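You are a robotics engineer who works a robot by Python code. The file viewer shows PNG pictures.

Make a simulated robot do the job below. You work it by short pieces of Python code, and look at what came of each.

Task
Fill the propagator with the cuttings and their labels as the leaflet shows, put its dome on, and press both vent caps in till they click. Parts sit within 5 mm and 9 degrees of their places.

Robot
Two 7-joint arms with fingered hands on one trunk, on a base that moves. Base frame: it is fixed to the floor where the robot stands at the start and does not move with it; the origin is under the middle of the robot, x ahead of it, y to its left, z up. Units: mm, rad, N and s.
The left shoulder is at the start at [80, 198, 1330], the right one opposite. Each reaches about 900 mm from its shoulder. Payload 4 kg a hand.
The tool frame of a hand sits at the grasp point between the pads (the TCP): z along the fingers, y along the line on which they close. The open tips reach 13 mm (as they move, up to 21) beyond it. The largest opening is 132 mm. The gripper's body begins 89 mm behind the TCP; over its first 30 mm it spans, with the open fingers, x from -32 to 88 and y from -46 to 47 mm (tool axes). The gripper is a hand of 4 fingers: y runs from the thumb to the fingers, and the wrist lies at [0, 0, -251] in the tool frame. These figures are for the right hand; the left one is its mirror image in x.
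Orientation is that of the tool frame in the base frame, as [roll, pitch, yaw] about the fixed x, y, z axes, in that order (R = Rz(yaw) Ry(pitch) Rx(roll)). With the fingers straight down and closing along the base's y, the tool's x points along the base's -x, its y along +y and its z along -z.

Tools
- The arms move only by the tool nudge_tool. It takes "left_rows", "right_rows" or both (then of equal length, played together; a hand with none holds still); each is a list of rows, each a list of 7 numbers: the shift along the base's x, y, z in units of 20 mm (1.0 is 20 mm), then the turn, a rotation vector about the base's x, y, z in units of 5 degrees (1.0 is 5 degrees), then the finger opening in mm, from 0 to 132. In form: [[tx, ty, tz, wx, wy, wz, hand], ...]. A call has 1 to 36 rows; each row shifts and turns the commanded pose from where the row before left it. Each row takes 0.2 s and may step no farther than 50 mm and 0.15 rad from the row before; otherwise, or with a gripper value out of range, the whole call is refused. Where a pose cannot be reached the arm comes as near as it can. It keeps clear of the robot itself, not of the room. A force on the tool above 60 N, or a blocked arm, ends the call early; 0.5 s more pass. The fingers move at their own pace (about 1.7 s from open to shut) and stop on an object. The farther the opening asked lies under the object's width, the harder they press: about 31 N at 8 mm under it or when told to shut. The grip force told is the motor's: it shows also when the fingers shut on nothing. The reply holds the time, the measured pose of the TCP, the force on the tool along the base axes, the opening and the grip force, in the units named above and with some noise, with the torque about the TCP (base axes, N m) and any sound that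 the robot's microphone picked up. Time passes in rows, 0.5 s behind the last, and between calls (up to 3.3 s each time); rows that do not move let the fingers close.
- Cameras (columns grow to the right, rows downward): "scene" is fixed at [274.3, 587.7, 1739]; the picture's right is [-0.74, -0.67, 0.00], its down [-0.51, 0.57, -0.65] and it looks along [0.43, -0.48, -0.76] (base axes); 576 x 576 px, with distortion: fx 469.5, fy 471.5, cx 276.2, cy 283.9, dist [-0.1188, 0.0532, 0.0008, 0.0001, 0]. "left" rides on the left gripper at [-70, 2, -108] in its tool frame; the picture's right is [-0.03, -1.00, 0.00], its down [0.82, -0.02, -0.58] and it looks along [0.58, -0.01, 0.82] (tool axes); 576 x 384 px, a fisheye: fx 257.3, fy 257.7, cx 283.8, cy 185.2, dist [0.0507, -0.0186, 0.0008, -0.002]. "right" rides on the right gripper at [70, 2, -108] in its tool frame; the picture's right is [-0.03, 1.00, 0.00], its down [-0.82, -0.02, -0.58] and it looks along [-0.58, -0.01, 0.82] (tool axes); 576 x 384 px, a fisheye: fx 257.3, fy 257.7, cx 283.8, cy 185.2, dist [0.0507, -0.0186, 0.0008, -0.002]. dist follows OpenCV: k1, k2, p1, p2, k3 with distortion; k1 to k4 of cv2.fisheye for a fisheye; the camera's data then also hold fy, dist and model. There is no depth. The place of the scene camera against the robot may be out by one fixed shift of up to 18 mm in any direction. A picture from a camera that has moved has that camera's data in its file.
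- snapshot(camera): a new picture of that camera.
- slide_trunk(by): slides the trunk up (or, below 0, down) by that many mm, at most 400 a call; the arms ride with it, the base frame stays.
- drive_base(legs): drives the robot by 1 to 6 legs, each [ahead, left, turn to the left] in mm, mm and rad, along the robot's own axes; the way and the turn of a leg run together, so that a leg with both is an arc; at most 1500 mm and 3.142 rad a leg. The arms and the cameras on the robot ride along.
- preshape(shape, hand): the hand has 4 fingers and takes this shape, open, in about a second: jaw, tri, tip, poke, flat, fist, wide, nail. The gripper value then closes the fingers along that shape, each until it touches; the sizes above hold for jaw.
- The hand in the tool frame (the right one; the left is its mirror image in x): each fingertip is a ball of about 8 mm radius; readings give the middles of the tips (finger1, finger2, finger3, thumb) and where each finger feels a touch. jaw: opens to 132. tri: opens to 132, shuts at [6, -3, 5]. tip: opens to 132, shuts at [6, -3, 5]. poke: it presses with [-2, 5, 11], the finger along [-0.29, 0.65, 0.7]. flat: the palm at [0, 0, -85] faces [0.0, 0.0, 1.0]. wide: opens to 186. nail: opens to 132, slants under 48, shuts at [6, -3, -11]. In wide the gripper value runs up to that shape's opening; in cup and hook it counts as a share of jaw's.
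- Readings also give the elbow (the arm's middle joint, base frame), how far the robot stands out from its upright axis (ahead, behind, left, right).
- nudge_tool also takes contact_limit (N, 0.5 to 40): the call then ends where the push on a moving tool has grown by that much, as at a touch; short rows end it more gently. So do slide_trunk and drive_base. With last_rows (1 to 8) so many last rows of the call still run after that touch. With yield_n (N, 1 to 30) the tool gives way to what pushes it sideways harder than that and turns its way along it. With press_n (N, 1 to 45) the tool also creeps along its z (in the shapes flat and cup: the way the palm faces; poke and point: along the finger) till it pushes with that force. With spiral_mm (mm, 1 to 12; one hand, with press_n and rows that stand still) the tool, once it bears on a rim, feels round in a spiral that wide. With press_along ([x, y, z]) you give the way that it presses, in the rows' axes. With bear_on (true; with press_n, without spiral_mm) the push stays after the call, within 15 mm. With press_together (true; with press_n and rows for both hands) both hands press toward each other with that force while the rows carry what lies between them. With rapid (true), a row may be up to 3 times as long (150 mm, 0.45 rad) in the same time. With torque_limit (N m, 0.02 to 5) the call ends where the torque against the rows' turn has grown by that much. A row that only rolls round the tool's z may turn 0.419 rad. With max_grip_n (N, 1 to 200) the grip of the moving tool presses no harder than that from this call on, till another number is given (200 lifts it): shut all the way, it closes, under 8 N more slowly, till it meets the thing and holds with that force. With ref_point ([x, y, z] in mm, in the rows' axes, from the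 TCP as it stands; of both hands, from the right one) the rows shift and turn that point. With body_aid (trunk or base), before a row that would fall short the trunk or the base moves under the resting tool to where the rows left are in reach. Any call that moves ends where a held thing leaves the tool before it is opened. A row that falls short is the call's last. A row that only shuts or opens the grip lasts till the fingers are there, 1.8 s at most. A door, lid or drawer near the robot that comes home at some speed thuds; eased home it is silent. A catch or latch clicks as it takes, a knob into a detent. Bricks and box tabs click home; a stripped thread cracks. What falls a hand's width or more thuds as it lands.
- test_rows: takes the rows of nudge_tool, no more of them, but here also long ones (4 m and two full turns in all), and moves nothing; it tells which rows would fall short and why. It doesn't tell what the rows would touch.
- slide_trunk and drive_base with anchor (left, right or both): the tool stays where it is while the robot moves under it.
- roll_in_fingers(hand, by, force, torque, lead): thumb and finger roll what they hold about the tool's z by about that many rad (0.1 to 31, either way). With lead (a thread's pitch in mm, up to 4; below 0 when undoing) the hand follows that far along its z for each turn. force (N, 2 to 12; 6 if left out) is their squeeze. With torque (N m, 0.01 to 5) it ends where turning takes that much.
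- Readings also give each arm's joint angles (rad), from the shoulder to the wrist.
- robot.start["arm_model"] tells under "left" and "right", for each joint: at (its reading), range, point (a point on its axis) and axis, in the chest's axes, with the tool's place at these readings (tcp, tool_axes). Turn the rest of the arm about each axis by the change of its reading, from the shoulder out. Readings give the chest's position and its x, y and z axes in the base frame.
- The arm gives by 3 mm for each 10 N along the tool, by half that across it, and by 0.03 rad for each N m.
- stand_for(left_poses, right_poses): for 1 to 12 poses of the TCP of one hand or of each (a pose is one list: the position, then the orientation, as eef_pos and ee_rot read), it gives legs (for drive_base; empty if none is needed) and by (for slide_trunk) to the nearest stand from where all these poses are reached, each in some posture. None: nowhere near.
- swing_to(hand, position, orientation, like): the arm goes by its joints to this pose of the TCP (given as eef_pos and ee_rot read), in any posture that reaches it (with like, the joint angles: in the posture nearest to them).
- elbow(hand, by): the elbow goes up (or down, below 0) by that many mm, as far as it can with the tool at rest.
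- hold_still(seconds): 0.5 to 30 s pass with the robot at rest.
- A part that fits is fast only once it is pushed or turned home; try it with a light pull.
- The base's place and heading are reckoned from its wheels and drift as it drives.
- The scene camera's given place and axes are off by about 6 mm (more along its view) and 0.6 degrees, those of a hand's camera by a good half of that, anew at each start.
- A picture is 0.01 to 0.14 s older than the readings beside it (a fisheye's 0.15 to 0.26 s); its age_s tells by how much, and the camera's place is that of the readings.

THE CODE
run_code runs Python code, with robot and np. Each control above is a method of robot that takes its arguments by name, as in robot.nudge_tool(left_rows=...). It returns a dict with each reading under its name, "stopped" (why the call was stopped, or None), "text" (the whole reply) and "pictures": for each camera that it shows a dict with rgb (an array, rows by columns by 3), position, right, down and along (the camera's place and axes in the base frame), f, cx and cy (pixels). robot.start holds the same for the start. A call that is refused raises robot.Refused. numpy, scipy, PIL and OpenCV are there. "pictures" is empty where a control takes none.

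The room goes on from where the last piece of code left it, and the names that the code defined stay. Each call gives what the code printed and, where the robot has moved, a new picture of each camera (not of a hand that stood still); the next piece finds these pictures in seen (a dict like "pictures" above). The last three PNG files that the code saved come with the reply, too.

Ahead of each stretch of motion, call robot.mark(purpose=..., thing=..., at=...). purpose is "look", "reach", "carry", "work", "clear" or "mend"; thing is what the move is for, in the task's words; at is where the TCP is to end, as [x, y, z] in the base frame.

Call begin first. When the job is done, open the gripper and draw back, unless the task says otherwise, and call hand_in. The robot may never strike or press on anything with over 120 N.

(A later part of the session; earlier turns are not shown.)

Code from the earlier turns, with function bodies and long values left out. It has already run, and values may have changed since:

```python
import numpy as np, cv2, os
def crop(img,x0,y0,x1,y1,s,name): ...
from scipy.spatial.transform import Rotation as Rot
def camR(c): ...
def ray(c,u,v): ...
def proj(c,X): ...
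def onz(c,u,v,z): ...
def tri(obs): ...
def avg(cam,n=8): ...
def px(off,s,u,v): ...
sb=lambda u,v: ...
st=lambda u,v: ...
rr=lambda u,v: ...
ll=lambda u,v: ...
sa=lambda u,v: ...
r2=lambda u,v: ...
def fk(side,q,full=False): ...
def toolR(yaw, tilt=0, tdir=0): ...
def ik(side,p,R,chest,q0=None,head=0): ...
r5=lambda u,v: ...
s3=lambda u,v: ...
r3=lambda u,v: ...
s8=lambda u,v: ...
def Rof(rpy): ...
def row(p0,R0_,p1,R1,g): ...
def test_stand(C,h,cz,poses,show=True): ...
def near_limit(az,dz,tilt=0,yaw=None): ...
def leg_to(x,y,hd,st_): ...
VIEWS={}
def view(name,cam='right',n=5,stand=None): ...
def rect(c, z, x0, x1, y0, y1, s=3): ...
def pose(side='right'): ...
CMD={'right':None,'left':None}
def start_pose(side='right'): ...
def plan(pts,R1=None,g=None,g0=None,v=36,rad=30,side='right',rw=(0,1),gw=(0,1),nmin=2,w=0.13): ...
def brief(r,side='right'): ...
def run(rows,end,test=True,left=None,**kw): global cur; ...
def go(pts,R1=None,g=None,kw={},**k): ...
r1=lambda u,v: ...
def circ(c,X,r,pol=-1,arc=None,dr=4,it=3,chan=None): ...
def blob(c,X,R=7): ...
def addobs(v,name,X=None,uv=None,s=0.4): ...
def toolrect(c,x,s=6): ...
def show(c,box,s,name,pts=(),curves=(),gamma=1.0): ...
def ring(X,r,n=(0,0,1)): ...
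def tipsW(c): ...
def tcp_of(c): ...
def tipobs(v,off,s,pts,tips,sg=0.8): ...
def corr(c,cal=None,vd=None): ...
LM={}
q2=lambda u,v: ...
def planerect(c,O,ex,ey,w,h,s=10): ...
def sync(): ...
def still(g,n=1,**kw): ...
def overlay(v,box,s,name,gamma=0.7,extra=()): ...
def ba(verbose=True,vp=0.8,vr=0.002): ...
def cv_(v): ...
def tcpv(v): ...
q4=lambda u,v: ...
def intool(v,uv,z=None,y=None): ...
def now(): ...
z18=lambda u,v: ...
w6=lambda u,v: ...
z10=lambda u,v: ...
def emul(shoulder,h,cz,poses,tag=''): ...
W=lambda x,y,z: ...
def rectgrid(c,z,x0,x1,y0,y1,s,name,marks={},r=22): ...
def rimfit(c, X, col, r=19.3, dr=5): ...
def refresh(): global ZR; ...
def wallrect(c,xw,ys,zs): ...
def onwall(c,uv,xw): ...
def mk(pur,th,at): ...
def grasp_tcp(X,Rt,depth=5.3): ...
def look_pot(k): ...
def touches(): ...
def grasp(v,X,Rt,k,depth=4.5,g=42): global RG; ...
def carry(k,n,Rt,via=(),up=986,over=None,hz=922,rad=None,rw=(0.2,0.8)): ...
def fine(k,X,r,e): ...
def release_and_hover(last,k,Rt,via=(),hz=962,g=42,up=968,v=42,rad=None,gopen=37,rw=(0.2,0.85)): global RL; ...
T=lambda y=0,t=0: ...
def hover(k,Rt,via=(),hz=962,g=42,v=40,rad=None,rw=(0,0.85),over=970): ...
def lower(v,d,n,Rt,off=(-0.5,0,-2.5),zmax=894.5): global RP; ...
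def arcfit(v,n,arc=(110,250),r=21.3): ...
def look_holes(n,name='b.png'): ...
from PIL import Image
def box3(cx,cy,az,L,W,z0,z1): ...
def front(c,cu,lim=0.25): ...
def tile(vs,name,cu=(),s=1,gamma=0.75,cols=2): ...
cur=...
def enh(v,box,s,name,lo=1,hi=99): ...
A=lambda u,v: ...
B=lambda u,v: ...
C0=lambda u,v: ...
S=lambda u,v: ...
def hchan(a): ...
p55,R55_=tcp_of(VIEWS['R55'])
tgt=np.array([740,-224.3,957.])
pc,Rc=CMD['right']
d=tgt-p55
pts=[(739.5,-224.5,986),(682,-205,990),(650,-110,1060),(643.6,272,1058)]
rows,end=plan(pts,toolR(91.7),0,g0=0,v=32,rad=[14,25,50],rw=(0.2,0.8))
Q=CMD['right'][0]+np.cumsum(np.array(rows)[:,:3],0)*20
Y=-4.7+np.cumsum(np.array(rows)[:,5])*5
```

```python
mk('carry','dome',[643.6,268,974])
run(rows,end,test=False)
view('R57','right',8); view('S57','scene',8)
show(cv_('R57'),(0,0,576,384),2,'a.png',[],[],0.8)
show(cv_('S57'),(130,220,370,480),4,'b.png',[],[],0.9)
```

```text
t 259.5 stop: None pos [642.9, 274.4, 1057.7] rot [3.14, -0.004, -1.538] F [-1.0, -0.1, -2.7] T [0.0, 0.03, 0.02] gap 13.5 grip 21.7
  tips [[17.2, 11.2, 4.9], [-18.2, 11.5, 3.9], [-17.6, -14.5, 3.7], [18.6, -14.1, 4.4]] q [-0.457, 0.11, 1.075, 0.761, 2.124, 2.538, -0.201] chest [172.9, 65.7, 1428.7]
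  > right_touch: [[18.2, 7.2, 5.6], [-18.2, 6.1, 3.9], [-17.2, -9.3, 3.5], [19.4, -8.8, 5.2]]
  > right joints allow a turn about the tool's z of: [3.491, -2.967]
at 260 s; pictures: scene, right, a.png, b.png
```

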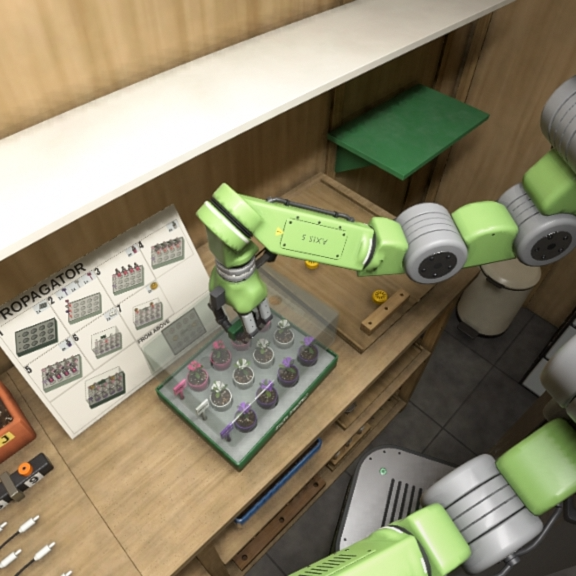

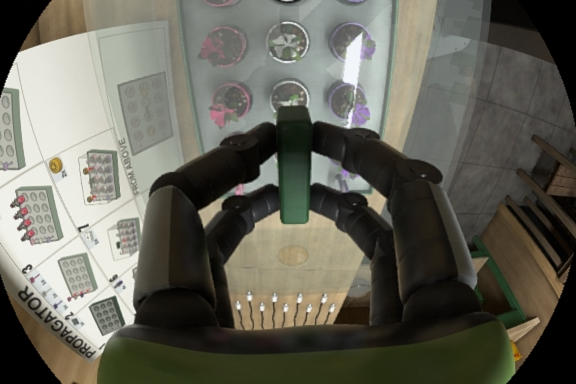

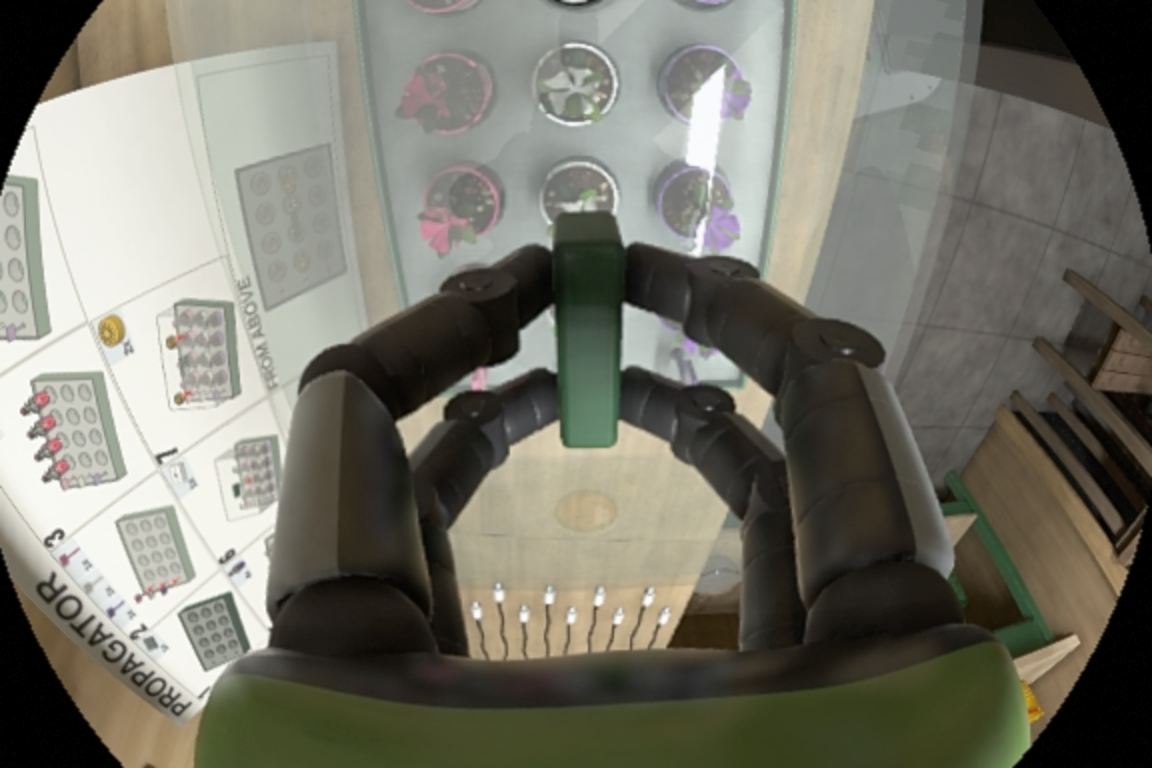

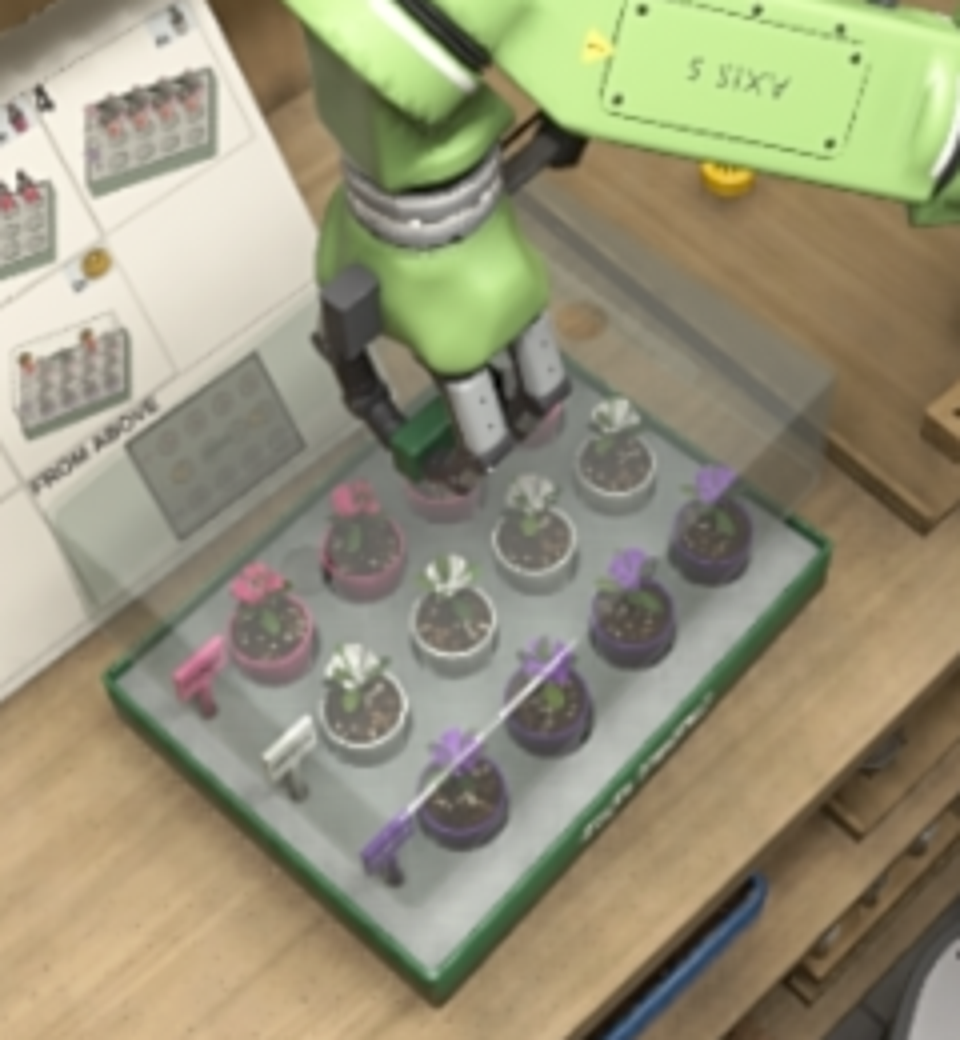

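```python
p57,Rt57=tcp_of(VIEWS['R57']); print(p57,np.degrees(np.arctan2(-Rt57[1,0],-Rt57[0,0])), Rt57[:,2].round(4))
p56,Rt56=tcp_of(VIEWS['R56']); print(p56,np.degrees(np.arctan2(-Rt56[1,0],-Rt56[0,0])), Rt56[:,2].round(4))
H=lambda u,v:px((0,0),2,u,v)
for z in (18,20,22): print(z,'far vent',intool('R57',H(586,511),z),'h near bottom',intool('R57',H(586,211),z),'near vent edge (R56)',intool('R56',H(580,13),z),'far vent R56',intool('R56',H(587,514),z))
for z in (-1,-3,-5): print(z,'near top',intool('R57',H(589,243),z),'far top',intool('R57',H(590,447),z))
tr=box3(643.6,267.9,91.75,306.5,232,881.4,881.5)+box3(643.6,267.9,91.75,300.5,226,870.2,881.5)
pots=[ring(LM[h]+[0,0,22],21.5) for h in LM if h[0]=='h']
c=cv_('R57'); show(c,(150,0,450,300),4,'a.png',[],front(c,tr+pots),0.9)
d57=box3(p57[0],p57[1],91.7,294,219,p57[2]-104,p57[2]-20)
show(cv_('S57'),(130,220,370,480),4,'b.png',[],d57+tr,0.9)
enh('S57',(130,250,350,470),5,'c.png',3,99)
```

```text
[ 642.3  273.7 1056.5] 91.87186711522098 [-0. -0. -1.]
[ 738.7 -225.2  957.5] -4.41415860631208 [-0.  0. -1.]
18 far vent [-85.2  -2.4  18. ] h near bottom [30.2 -1.4 18. ] near vent edge (R56) [79.  -1.9 18. ] far vent R56 [-87.  -2.  18.]
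20 far vent [-87.6  -2.4  20. ] h near bottom [29.6 -1.4 20. ] near vent edge (R56) [79.1 -1.9 20. ] far vent R56 [-89.5  -2.   20. ]
22 far vent [-90.   -2.3  22. ] h near bottom [29.  -1.3 22. ] near vent edge (R56) [79.3 -1.8 22. ] far vent R56 [-91.9  -1.9  22. ]
-1 near top [28.7 -1.3 -1. ] far top [-33.   -1.4  -1. ]
-3 near top [29.5 -1.4 -3. ] far top [-31.1  -1.5  -3. ]
-5 near top [30.3 -1.5 -5. ] far top [-29.2  -1.5  -5. ]
at 260 s; pictures: a.png, b.png, c.png
```

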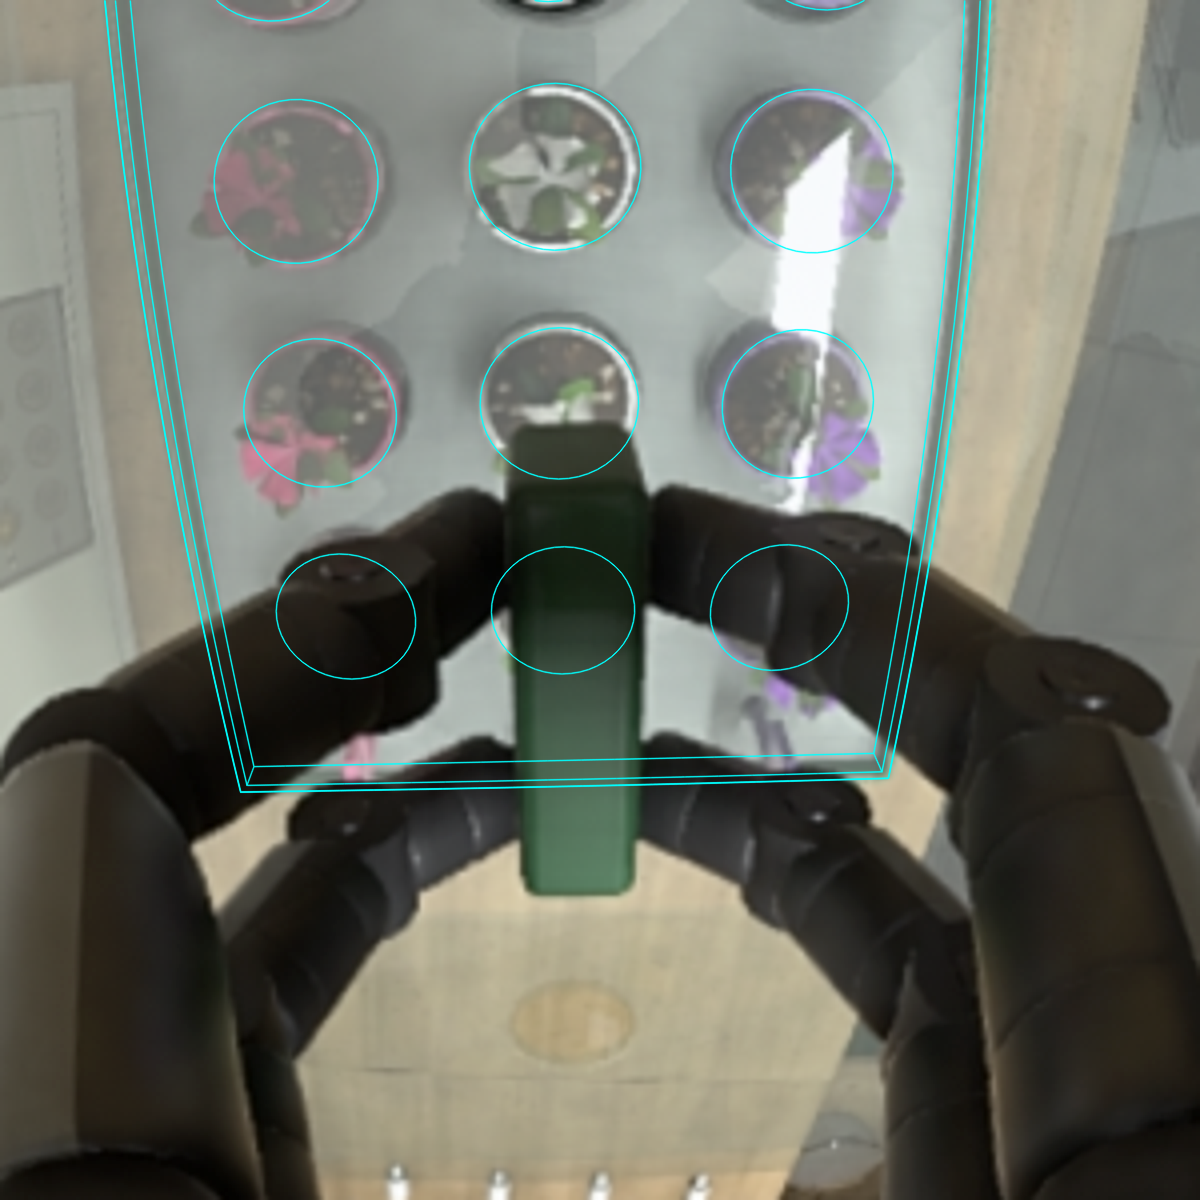

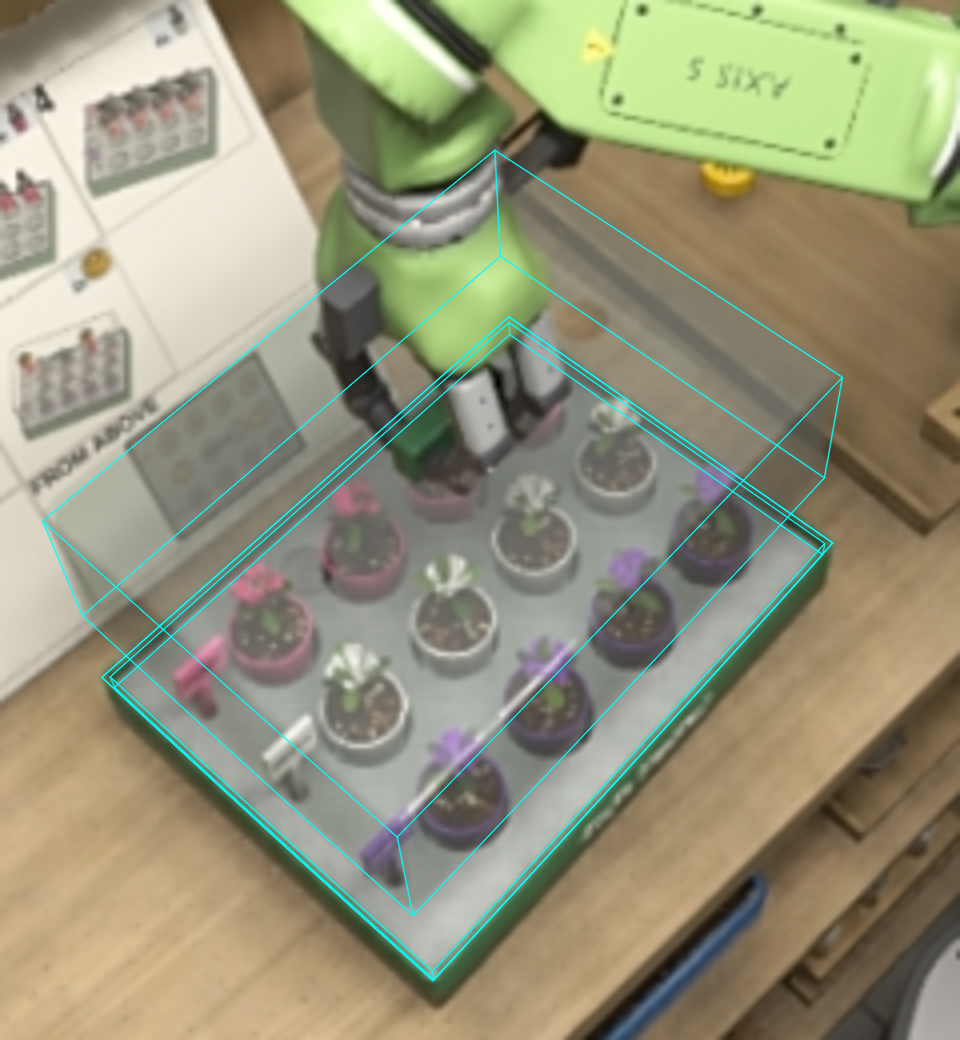

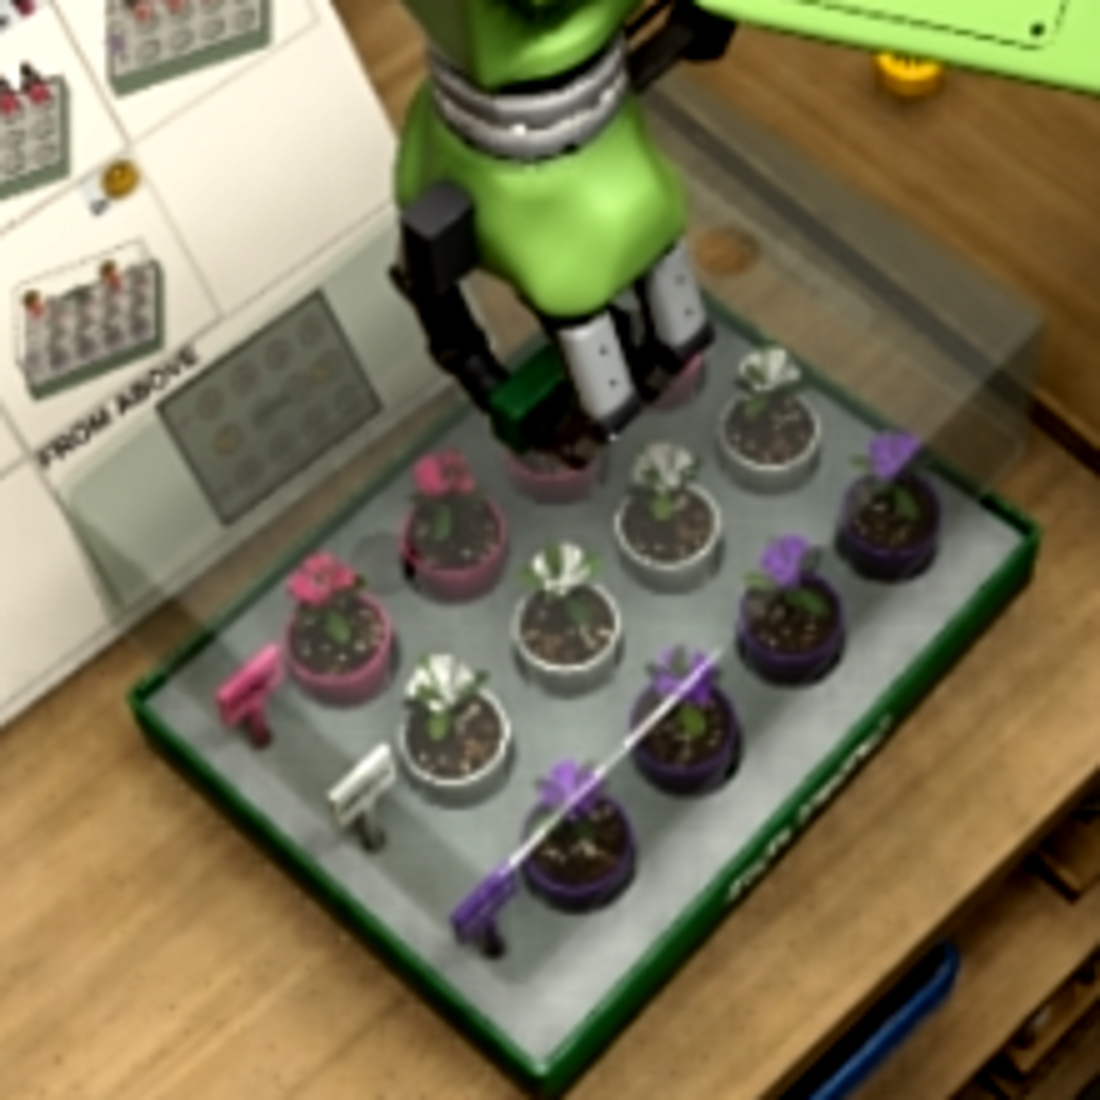

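```python
def toolrect(v,z,x0,x1,y0,y1,s,name,lo=15,hi=95):
    c=corr(VIEWS[v]); p,R=tcp_of(VIEWS[v])
    xs=np.arange(x1,x0,-1/s); ys=np.arange(y0,y1,1/s); Xg,Yg=np.meshgrid(xs,ys,indexing='ij')
    P=p+np.stack([Xg,Yg,np.full_like(Xg,z)],-1)@R.T; uv=proj(c,P).astype(np.float32)
    im=cv2.remap(c['rgb'],uv[...,0],uv[...,1],cv2.INTER_CUBIC).astype(float); l,h=np.percentile(im[im.sum(2)>0],[lo,hi]); im=(np.clip((im-l)/(h-l),0,1)*255).astype(np.uint8)
    for x in range(int(np.ceil(x0/10))*10,x1,10): vv=int((x1-x)*s); cv2.line(im,(0,vv),(10,vv),(255,0,0),1); cv2.line(im,(im.shape[1]//2-8,vv),(im.shape[1]//2+8,vv),(255,0,0),1); cv2.putText(im,str(x),(12,vv+4),0,0.4,(255,0,0),1)
    for y in range(int(np.ceil(y0/10))*10,y1,10): u=int((y-y0)*s); cv2.line(im,(u,0),(u,25),(255,0,0),1); cv2.putText(im,str(y),(u-12,36),0,0.35,(255,0,0),1)
    Image.fromarray(im).save(name)
toolrect('R57',104,-170,90,-130,130,4,'a.png',30,97)
toolrect('R56',104,-170,90,-130,130,4,'b.png',30,99)
toolrect('R57',21,-170,90,-130,130,4,'c.png',30,97)
```

```text
at 260 s; pictures: a.png, b.png, c.png
```

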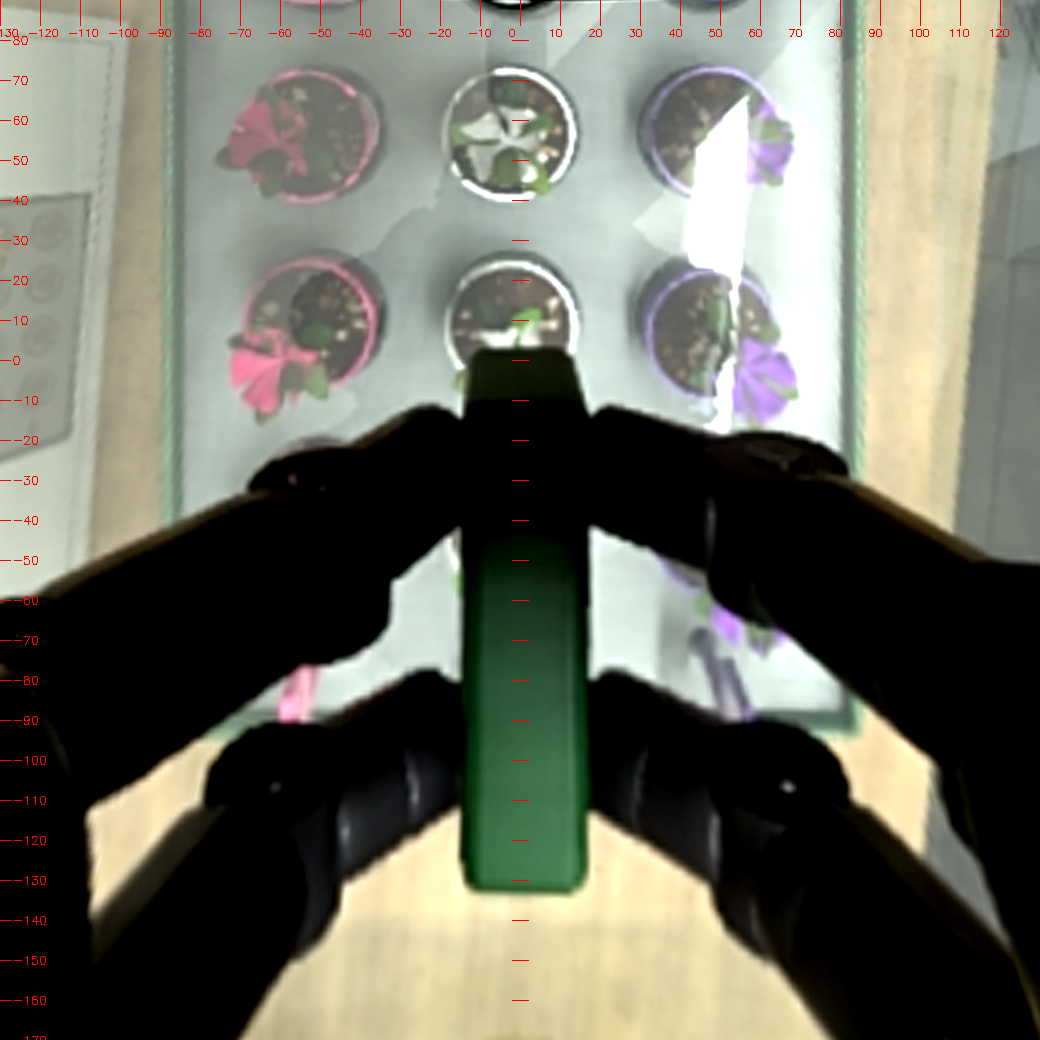

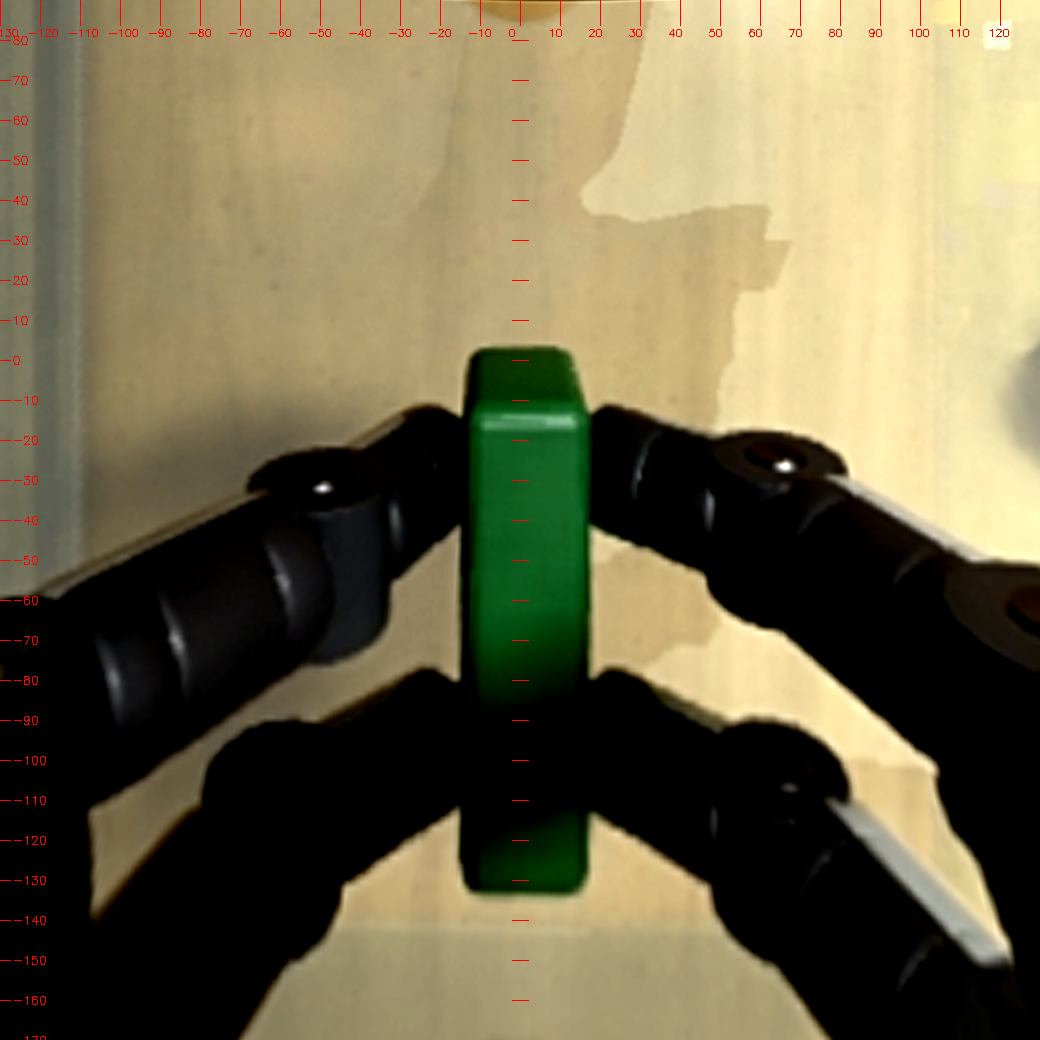

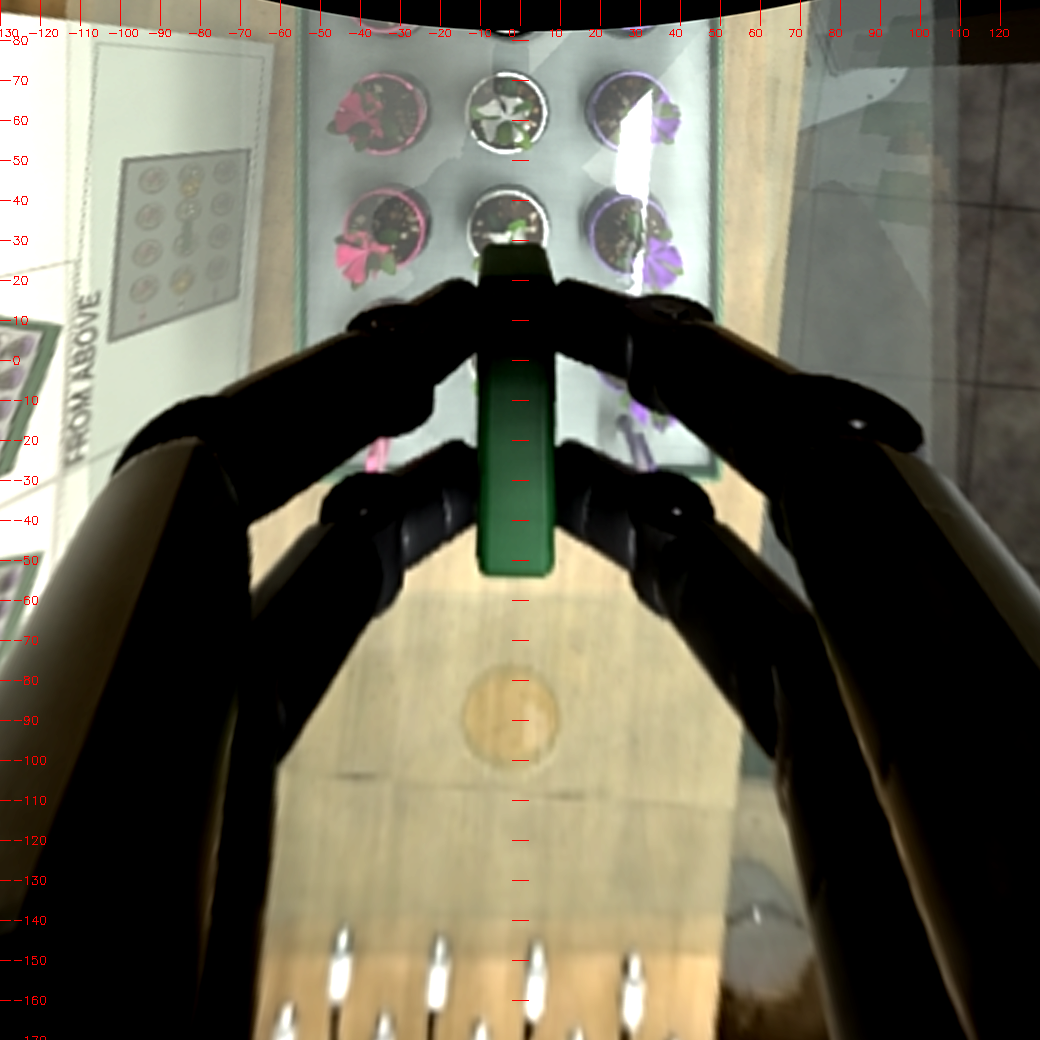

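```python
DT=np.array([-0.3,-2.1,106.])
Db=p57+Rt57@DT; print('dome bottom centre',Db)
TC=np.array([643.6,268.2]); ey=np.array([np.cos(np.radians(91.75)),np.sin(np.radians(91.75))])
pc,Rc=CMD['right']
def tgt(off,z): return pc+np.r_[TC+off*ey,z]-Db
pts=[tgt(4.5,942),tgt(4.5,906),tgt(0,892),tgt(0,886)]; print(np.round(pts,1))
go(pts,None,0,kw=dict(contact_limit=2.5),v=6,rad=4)
view('R58','right',8); view('S58','scene',8)
p58,Rt58=tcp_of(VIEWS['R58']); print(p58,p58+Rt58@DT,np.degrees(np.arctan2(-Rt58[1,0],-Rt58[0,0])))
toolrect('R58',int(round(p58[2]-881.5)),-170,90,-130,130,4,'a.png',25,98)
show(cv_('S58'),(140,260,360,480),5,'b.png',[],[],0.9)
```

```text
dome bottom centre [644.3 273.7 950.5]
[[ 642.7  271.  1049.5]
 [ 642.7  271.  1013.5]
 [ 642.9  266.5  999.5]
 [ 642.9  266.5  993.5]]
t 262.8 stop: None pos [641.6, 268.2, 994.7] rot [3.139, -0.007, -1.54] F [0.6, 0.3, -3.5] T [0.03, 0.0, 0.0] gap 13.5 grip 22.4
  tips [[17.2, 11.2, 4.9], [-18.2, 11.5, 3.9], [-17.6, -14.5, 3.7], [18.6, -14.1, 4.4]] q [-0.45, 0.099, 0.883, 0.864, 2.267, 2.344, -0.065] chest [172.8, 65.5, 1428.7]
  > right_touch: [[17.7, 6.5, 5.7], [-17.8, 5.0, 3.6], [-17.9, -10.0, 3.8], [19.9, -9.5, 4.4]]
  > right joints allow a turn about the tool's z of: [3.316, -3.142]
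[642.1 268.1 994.1] [643.9 268.  888.1] 91.73943107906003
at 263 s; pictures: scene, right, a.png, b.png
```

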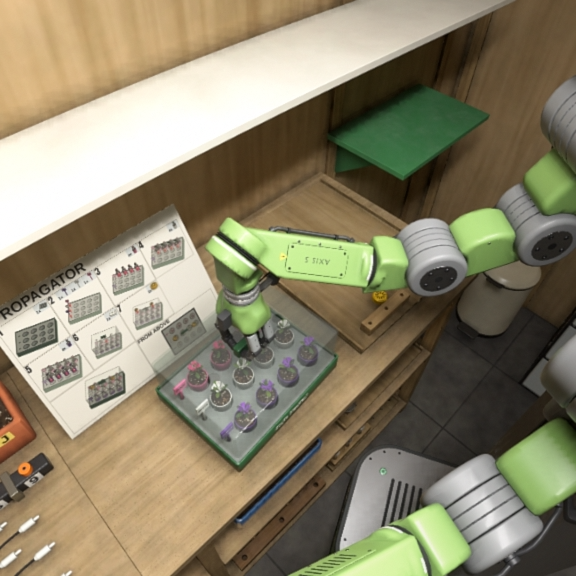

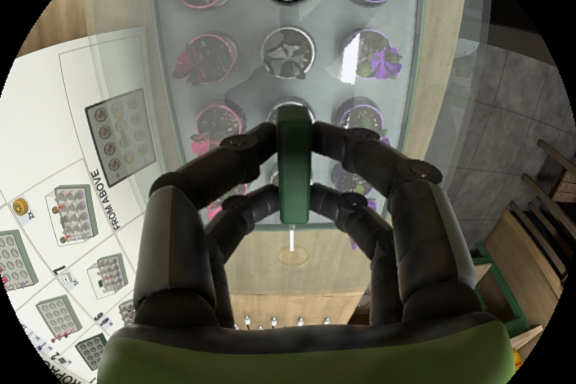

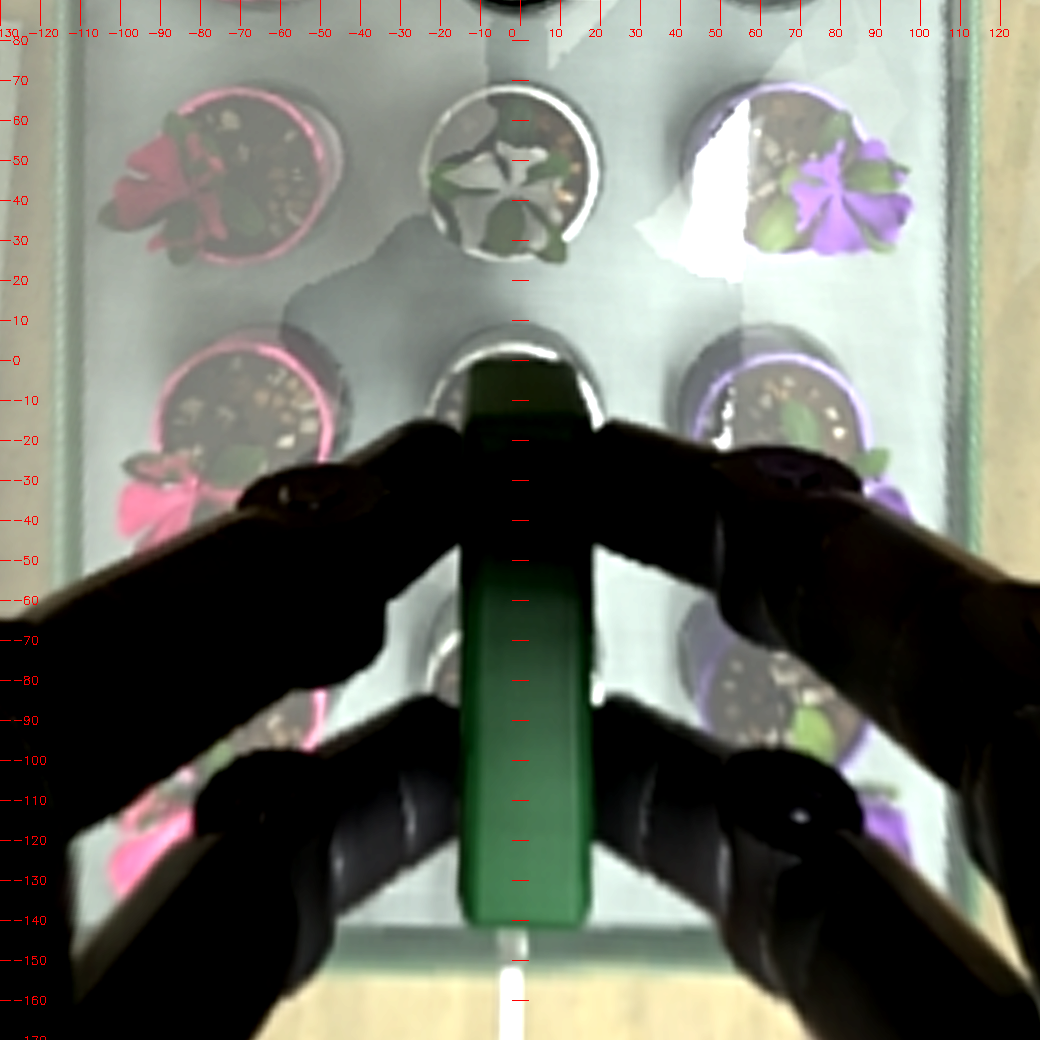

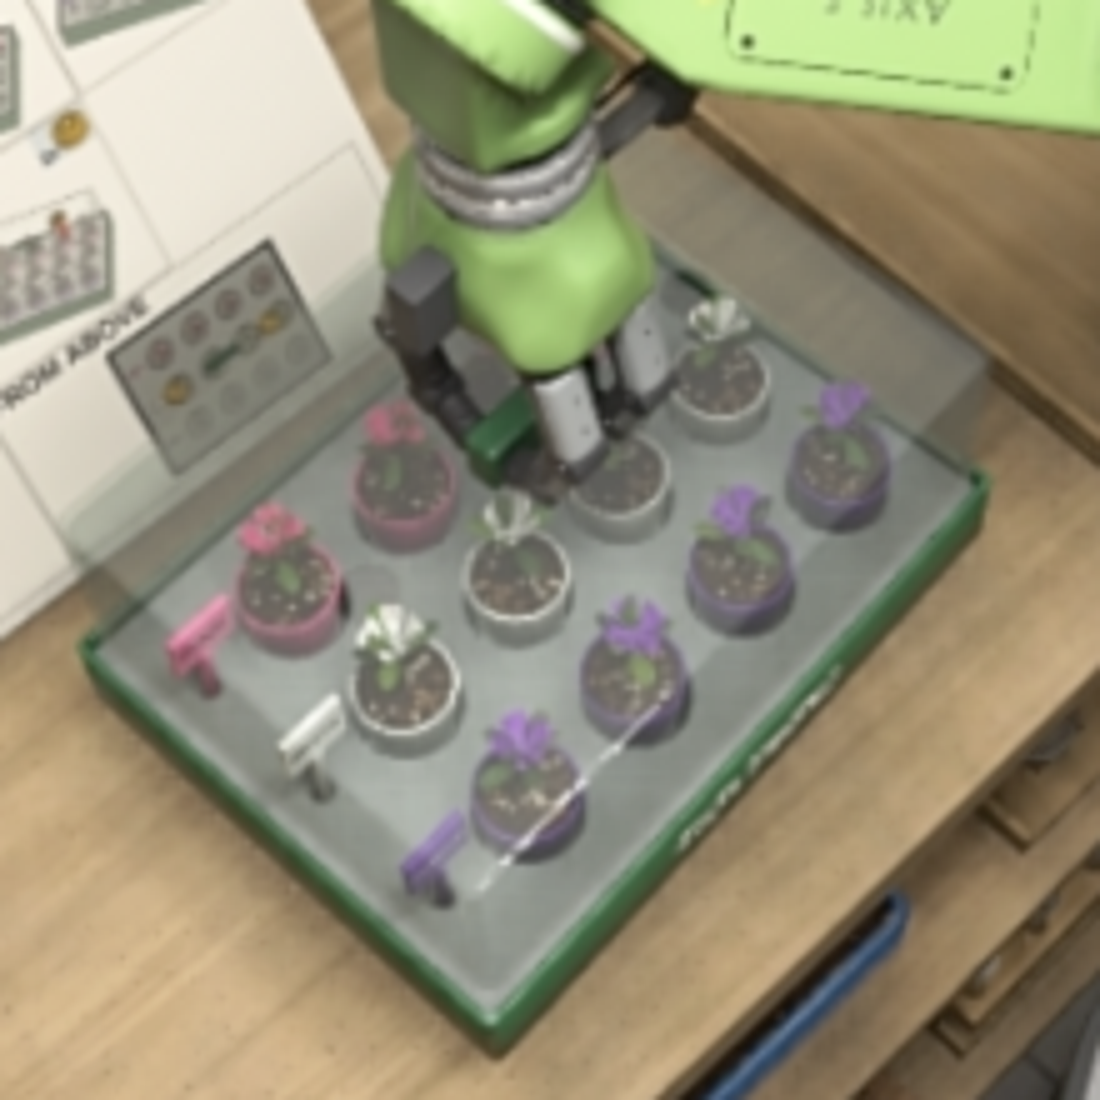

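```python
pc,Rc=CMD['right']
go([pc+[-1.1,0,-3],pc+[-1.1,0,-23]],None,0,kw=dict(contact_limit=6),v=3,rad=2)
view('R59','right',8); view('S59','scene',8)
p59,Rt59=tcp_of(VIEWS['R59']); print(p59,p59+Rt59@DT,np.degrees(np.arctan2(-Rt59[1,0],-Rt59[0,0])))
toolrect('R59',int(round(p59[2]-881.5)),-170,90,-130,130,4,'a.png',25,98)
show(cv_('S59'),(140,260,360,480),5,'b.png',[],[],0.9)
```

```text
t 264.9 stop: stopped in row 8 (right hand): the force on the tool changed by as much as was asked; the commanded pose now lies on the row's line, as far along as the tool got pos [641.0, 268.4, 982.6] rot [3.139, -0.007, -1.539] F [-0.1, -0.2, -1.0] T [-0.04, 0.02, 0.0] gap 13.8 grip 22.3
  tips [[17.2, 11.2, 4.9], [-18.2, 11.5, 3.9], [-17.6, -14.5, 3.7], [18.9, -13.8, 4.1]] q [-0.452, 0.108, 0.843, 0.873, 2.295, 2.304, -0.037] chest [173.2, 66.0, 1428.6]
  > right_touch: [[17.8, 7.6, 5.3], [-17.2, 5.5, 3.9], [-18.2, -9.9, 3.8], [18.8, -9.4, 3.8]]
  > right joints allow a turn about the tool's z of: [3.142, -3.142]
  > stopped in row 8 (right hand): the force on the tool changed by as much as was asked; the commanded pose now lies on the row's line, as far along as the tool got
[642.4 269.1 982.3] [644.2 269.  876.3] 91.82821853738054
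at 265 s; pictures: scene, right, a.png, b.png
```

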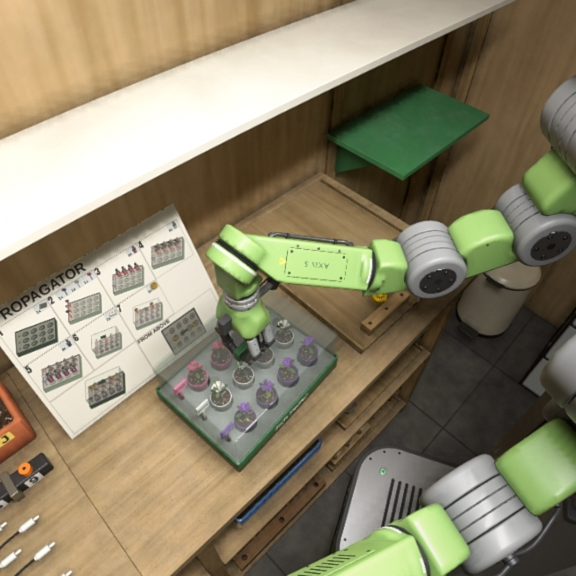

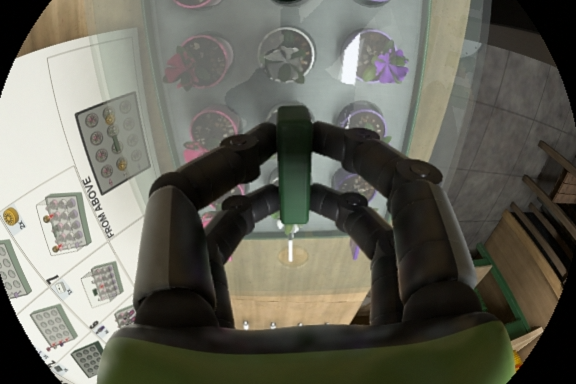

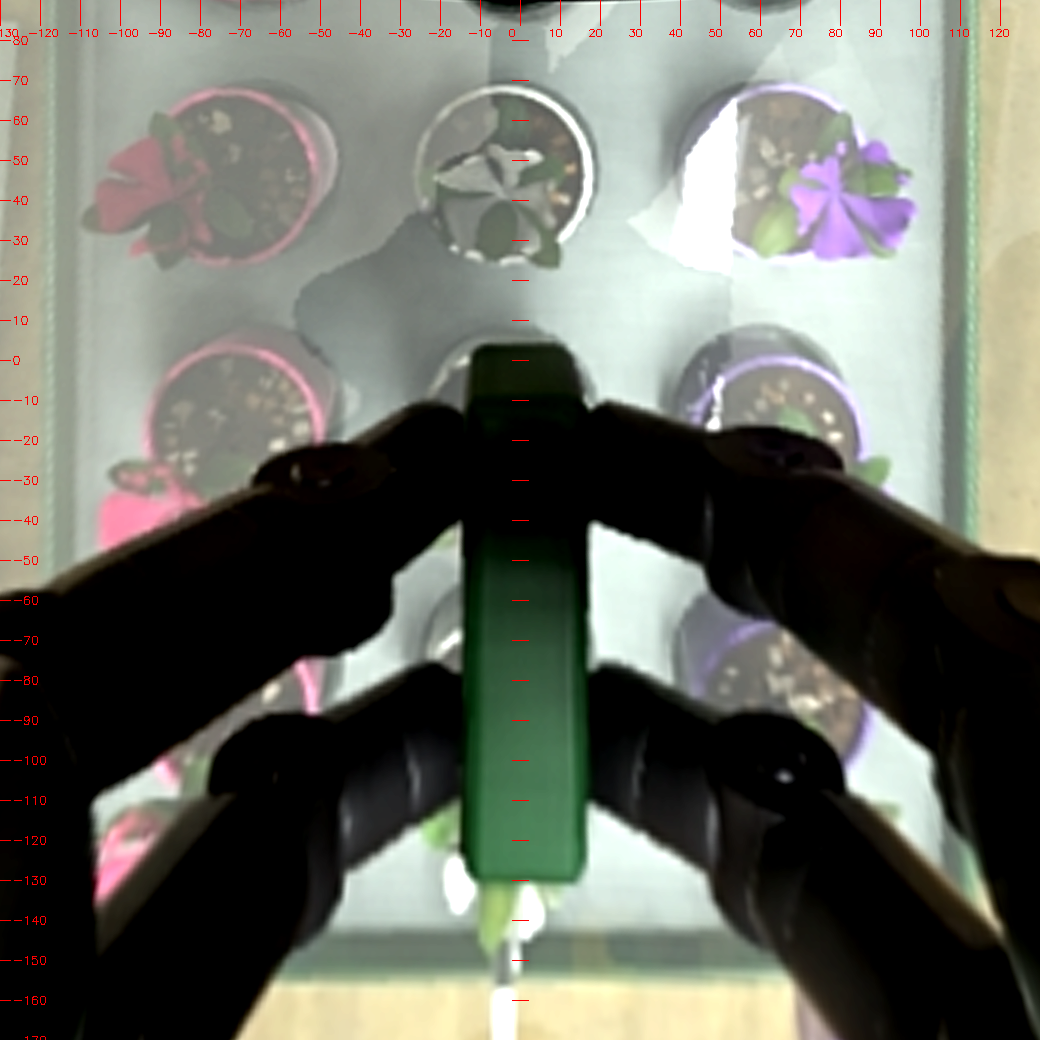

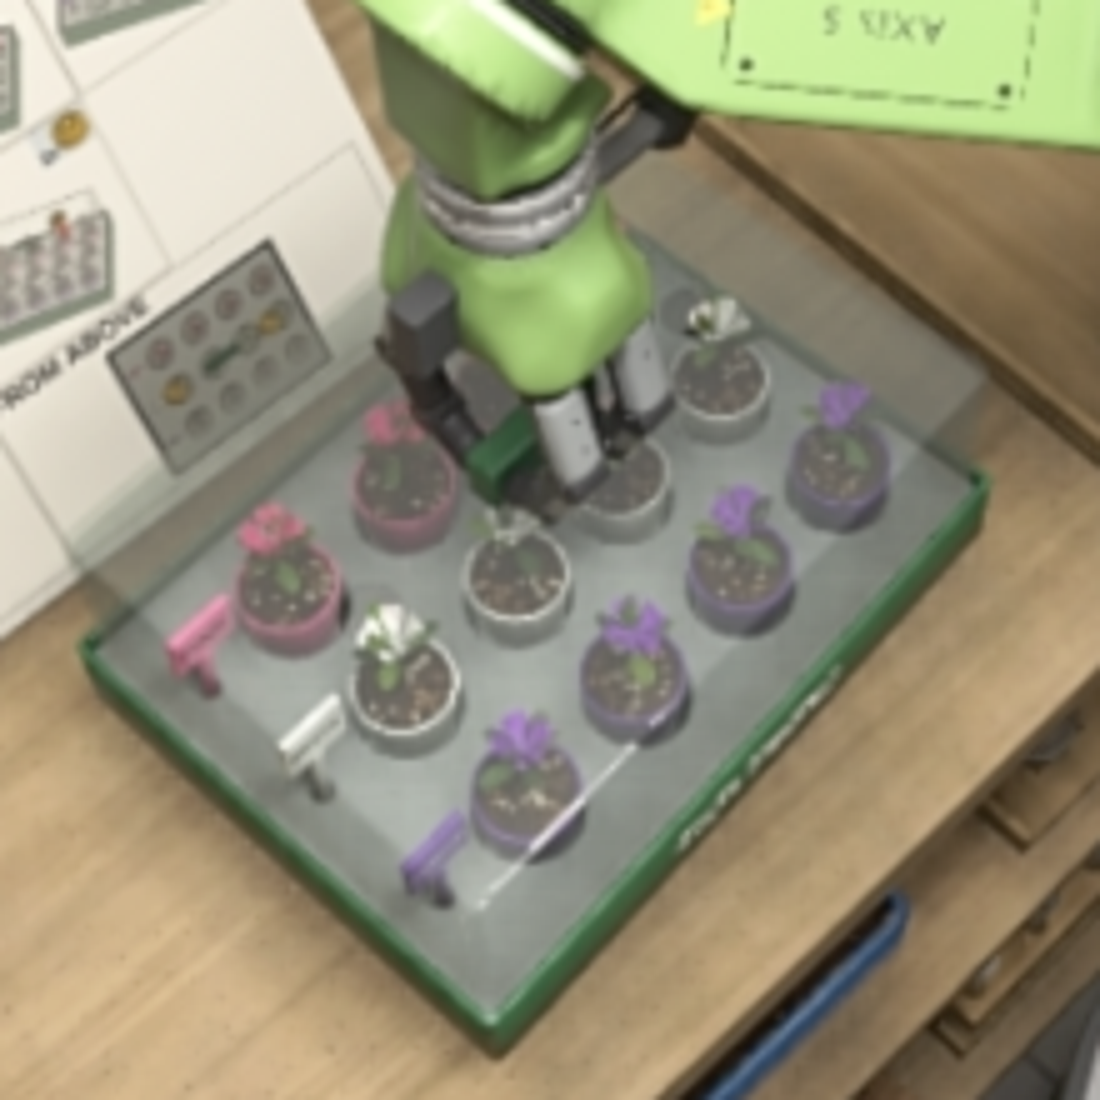

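```python
from scipy.ndimage import gaussian_filter
def sweep(va,vb,x0,x1,y0,y1,zs):
    out=[]
    for z in zs:
        I=[]
        for v in (va,vb):
            g=rect(cv_(v),z,x0,x1,y0,y1,1).astype(float).mean(2); g=np.log(g+5); g=gaussian_filter(g,1)-gaussian_filter(g,5); I.append((g-g.mean())/g.std())
        out.append((I[0]*I[1]).mean())
    k=int(np.argmax(out)); print(va,vb,'best z',zs[k],round(out[k],2),np.round(out[::2],2))
zs=np.arange(836,862,1.)
sweep('R39','R47',725,752,-50,10,zs); sweep('R39','R37',815,845,-70,10,zs); sweep('R47','R41',630,660,-70,10,zs)
sweep('R54','R44',600,700,-40,10,zs)
sweep('R54','R52',490,515,150,400,zs)
enh('R59',(90,0,230,170),6,'a.png',10,90)
enh('R59',(360,0,500,170),6,'b.png',10,95)
enh('R58',(90,0,230,170),6,'c.png',10,90)
```

```text
R39 R47 best z 846.0 0.13 [0.1 0.1 0.1 0.1 0.1 0.1 0.1 0.1 0.1 0.1 0.1 0.1 0. ]
R39 R37 best z 836.0 0.12 [ 0.1  0.1  0.1  0.1  0.1  0.  -0.  -0.  -0.  -0.  -0.  -0.  -0. ]
R47 R41 best z 851.0 0.04 [-0.1 -0.1 -0.1 -0.  -0.   0.   0.   0.   0.   0.   0.   0.   0. ]
R54 R44 best z 861.0 0.24 [-0.  -0.   0.   0.1  0.2  0.2  0.2  0.2  0.2  0.2  0.2  0.2  0.2]
R54 R52 best z 836.0 0.54 [0.5 0.5 0.5 0.5 0.5 0.5 0.5 0.5 0.5 0.5 0.5 0.5 0.5]
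at 265 s; pictures: a.png, b.png, c.png
```

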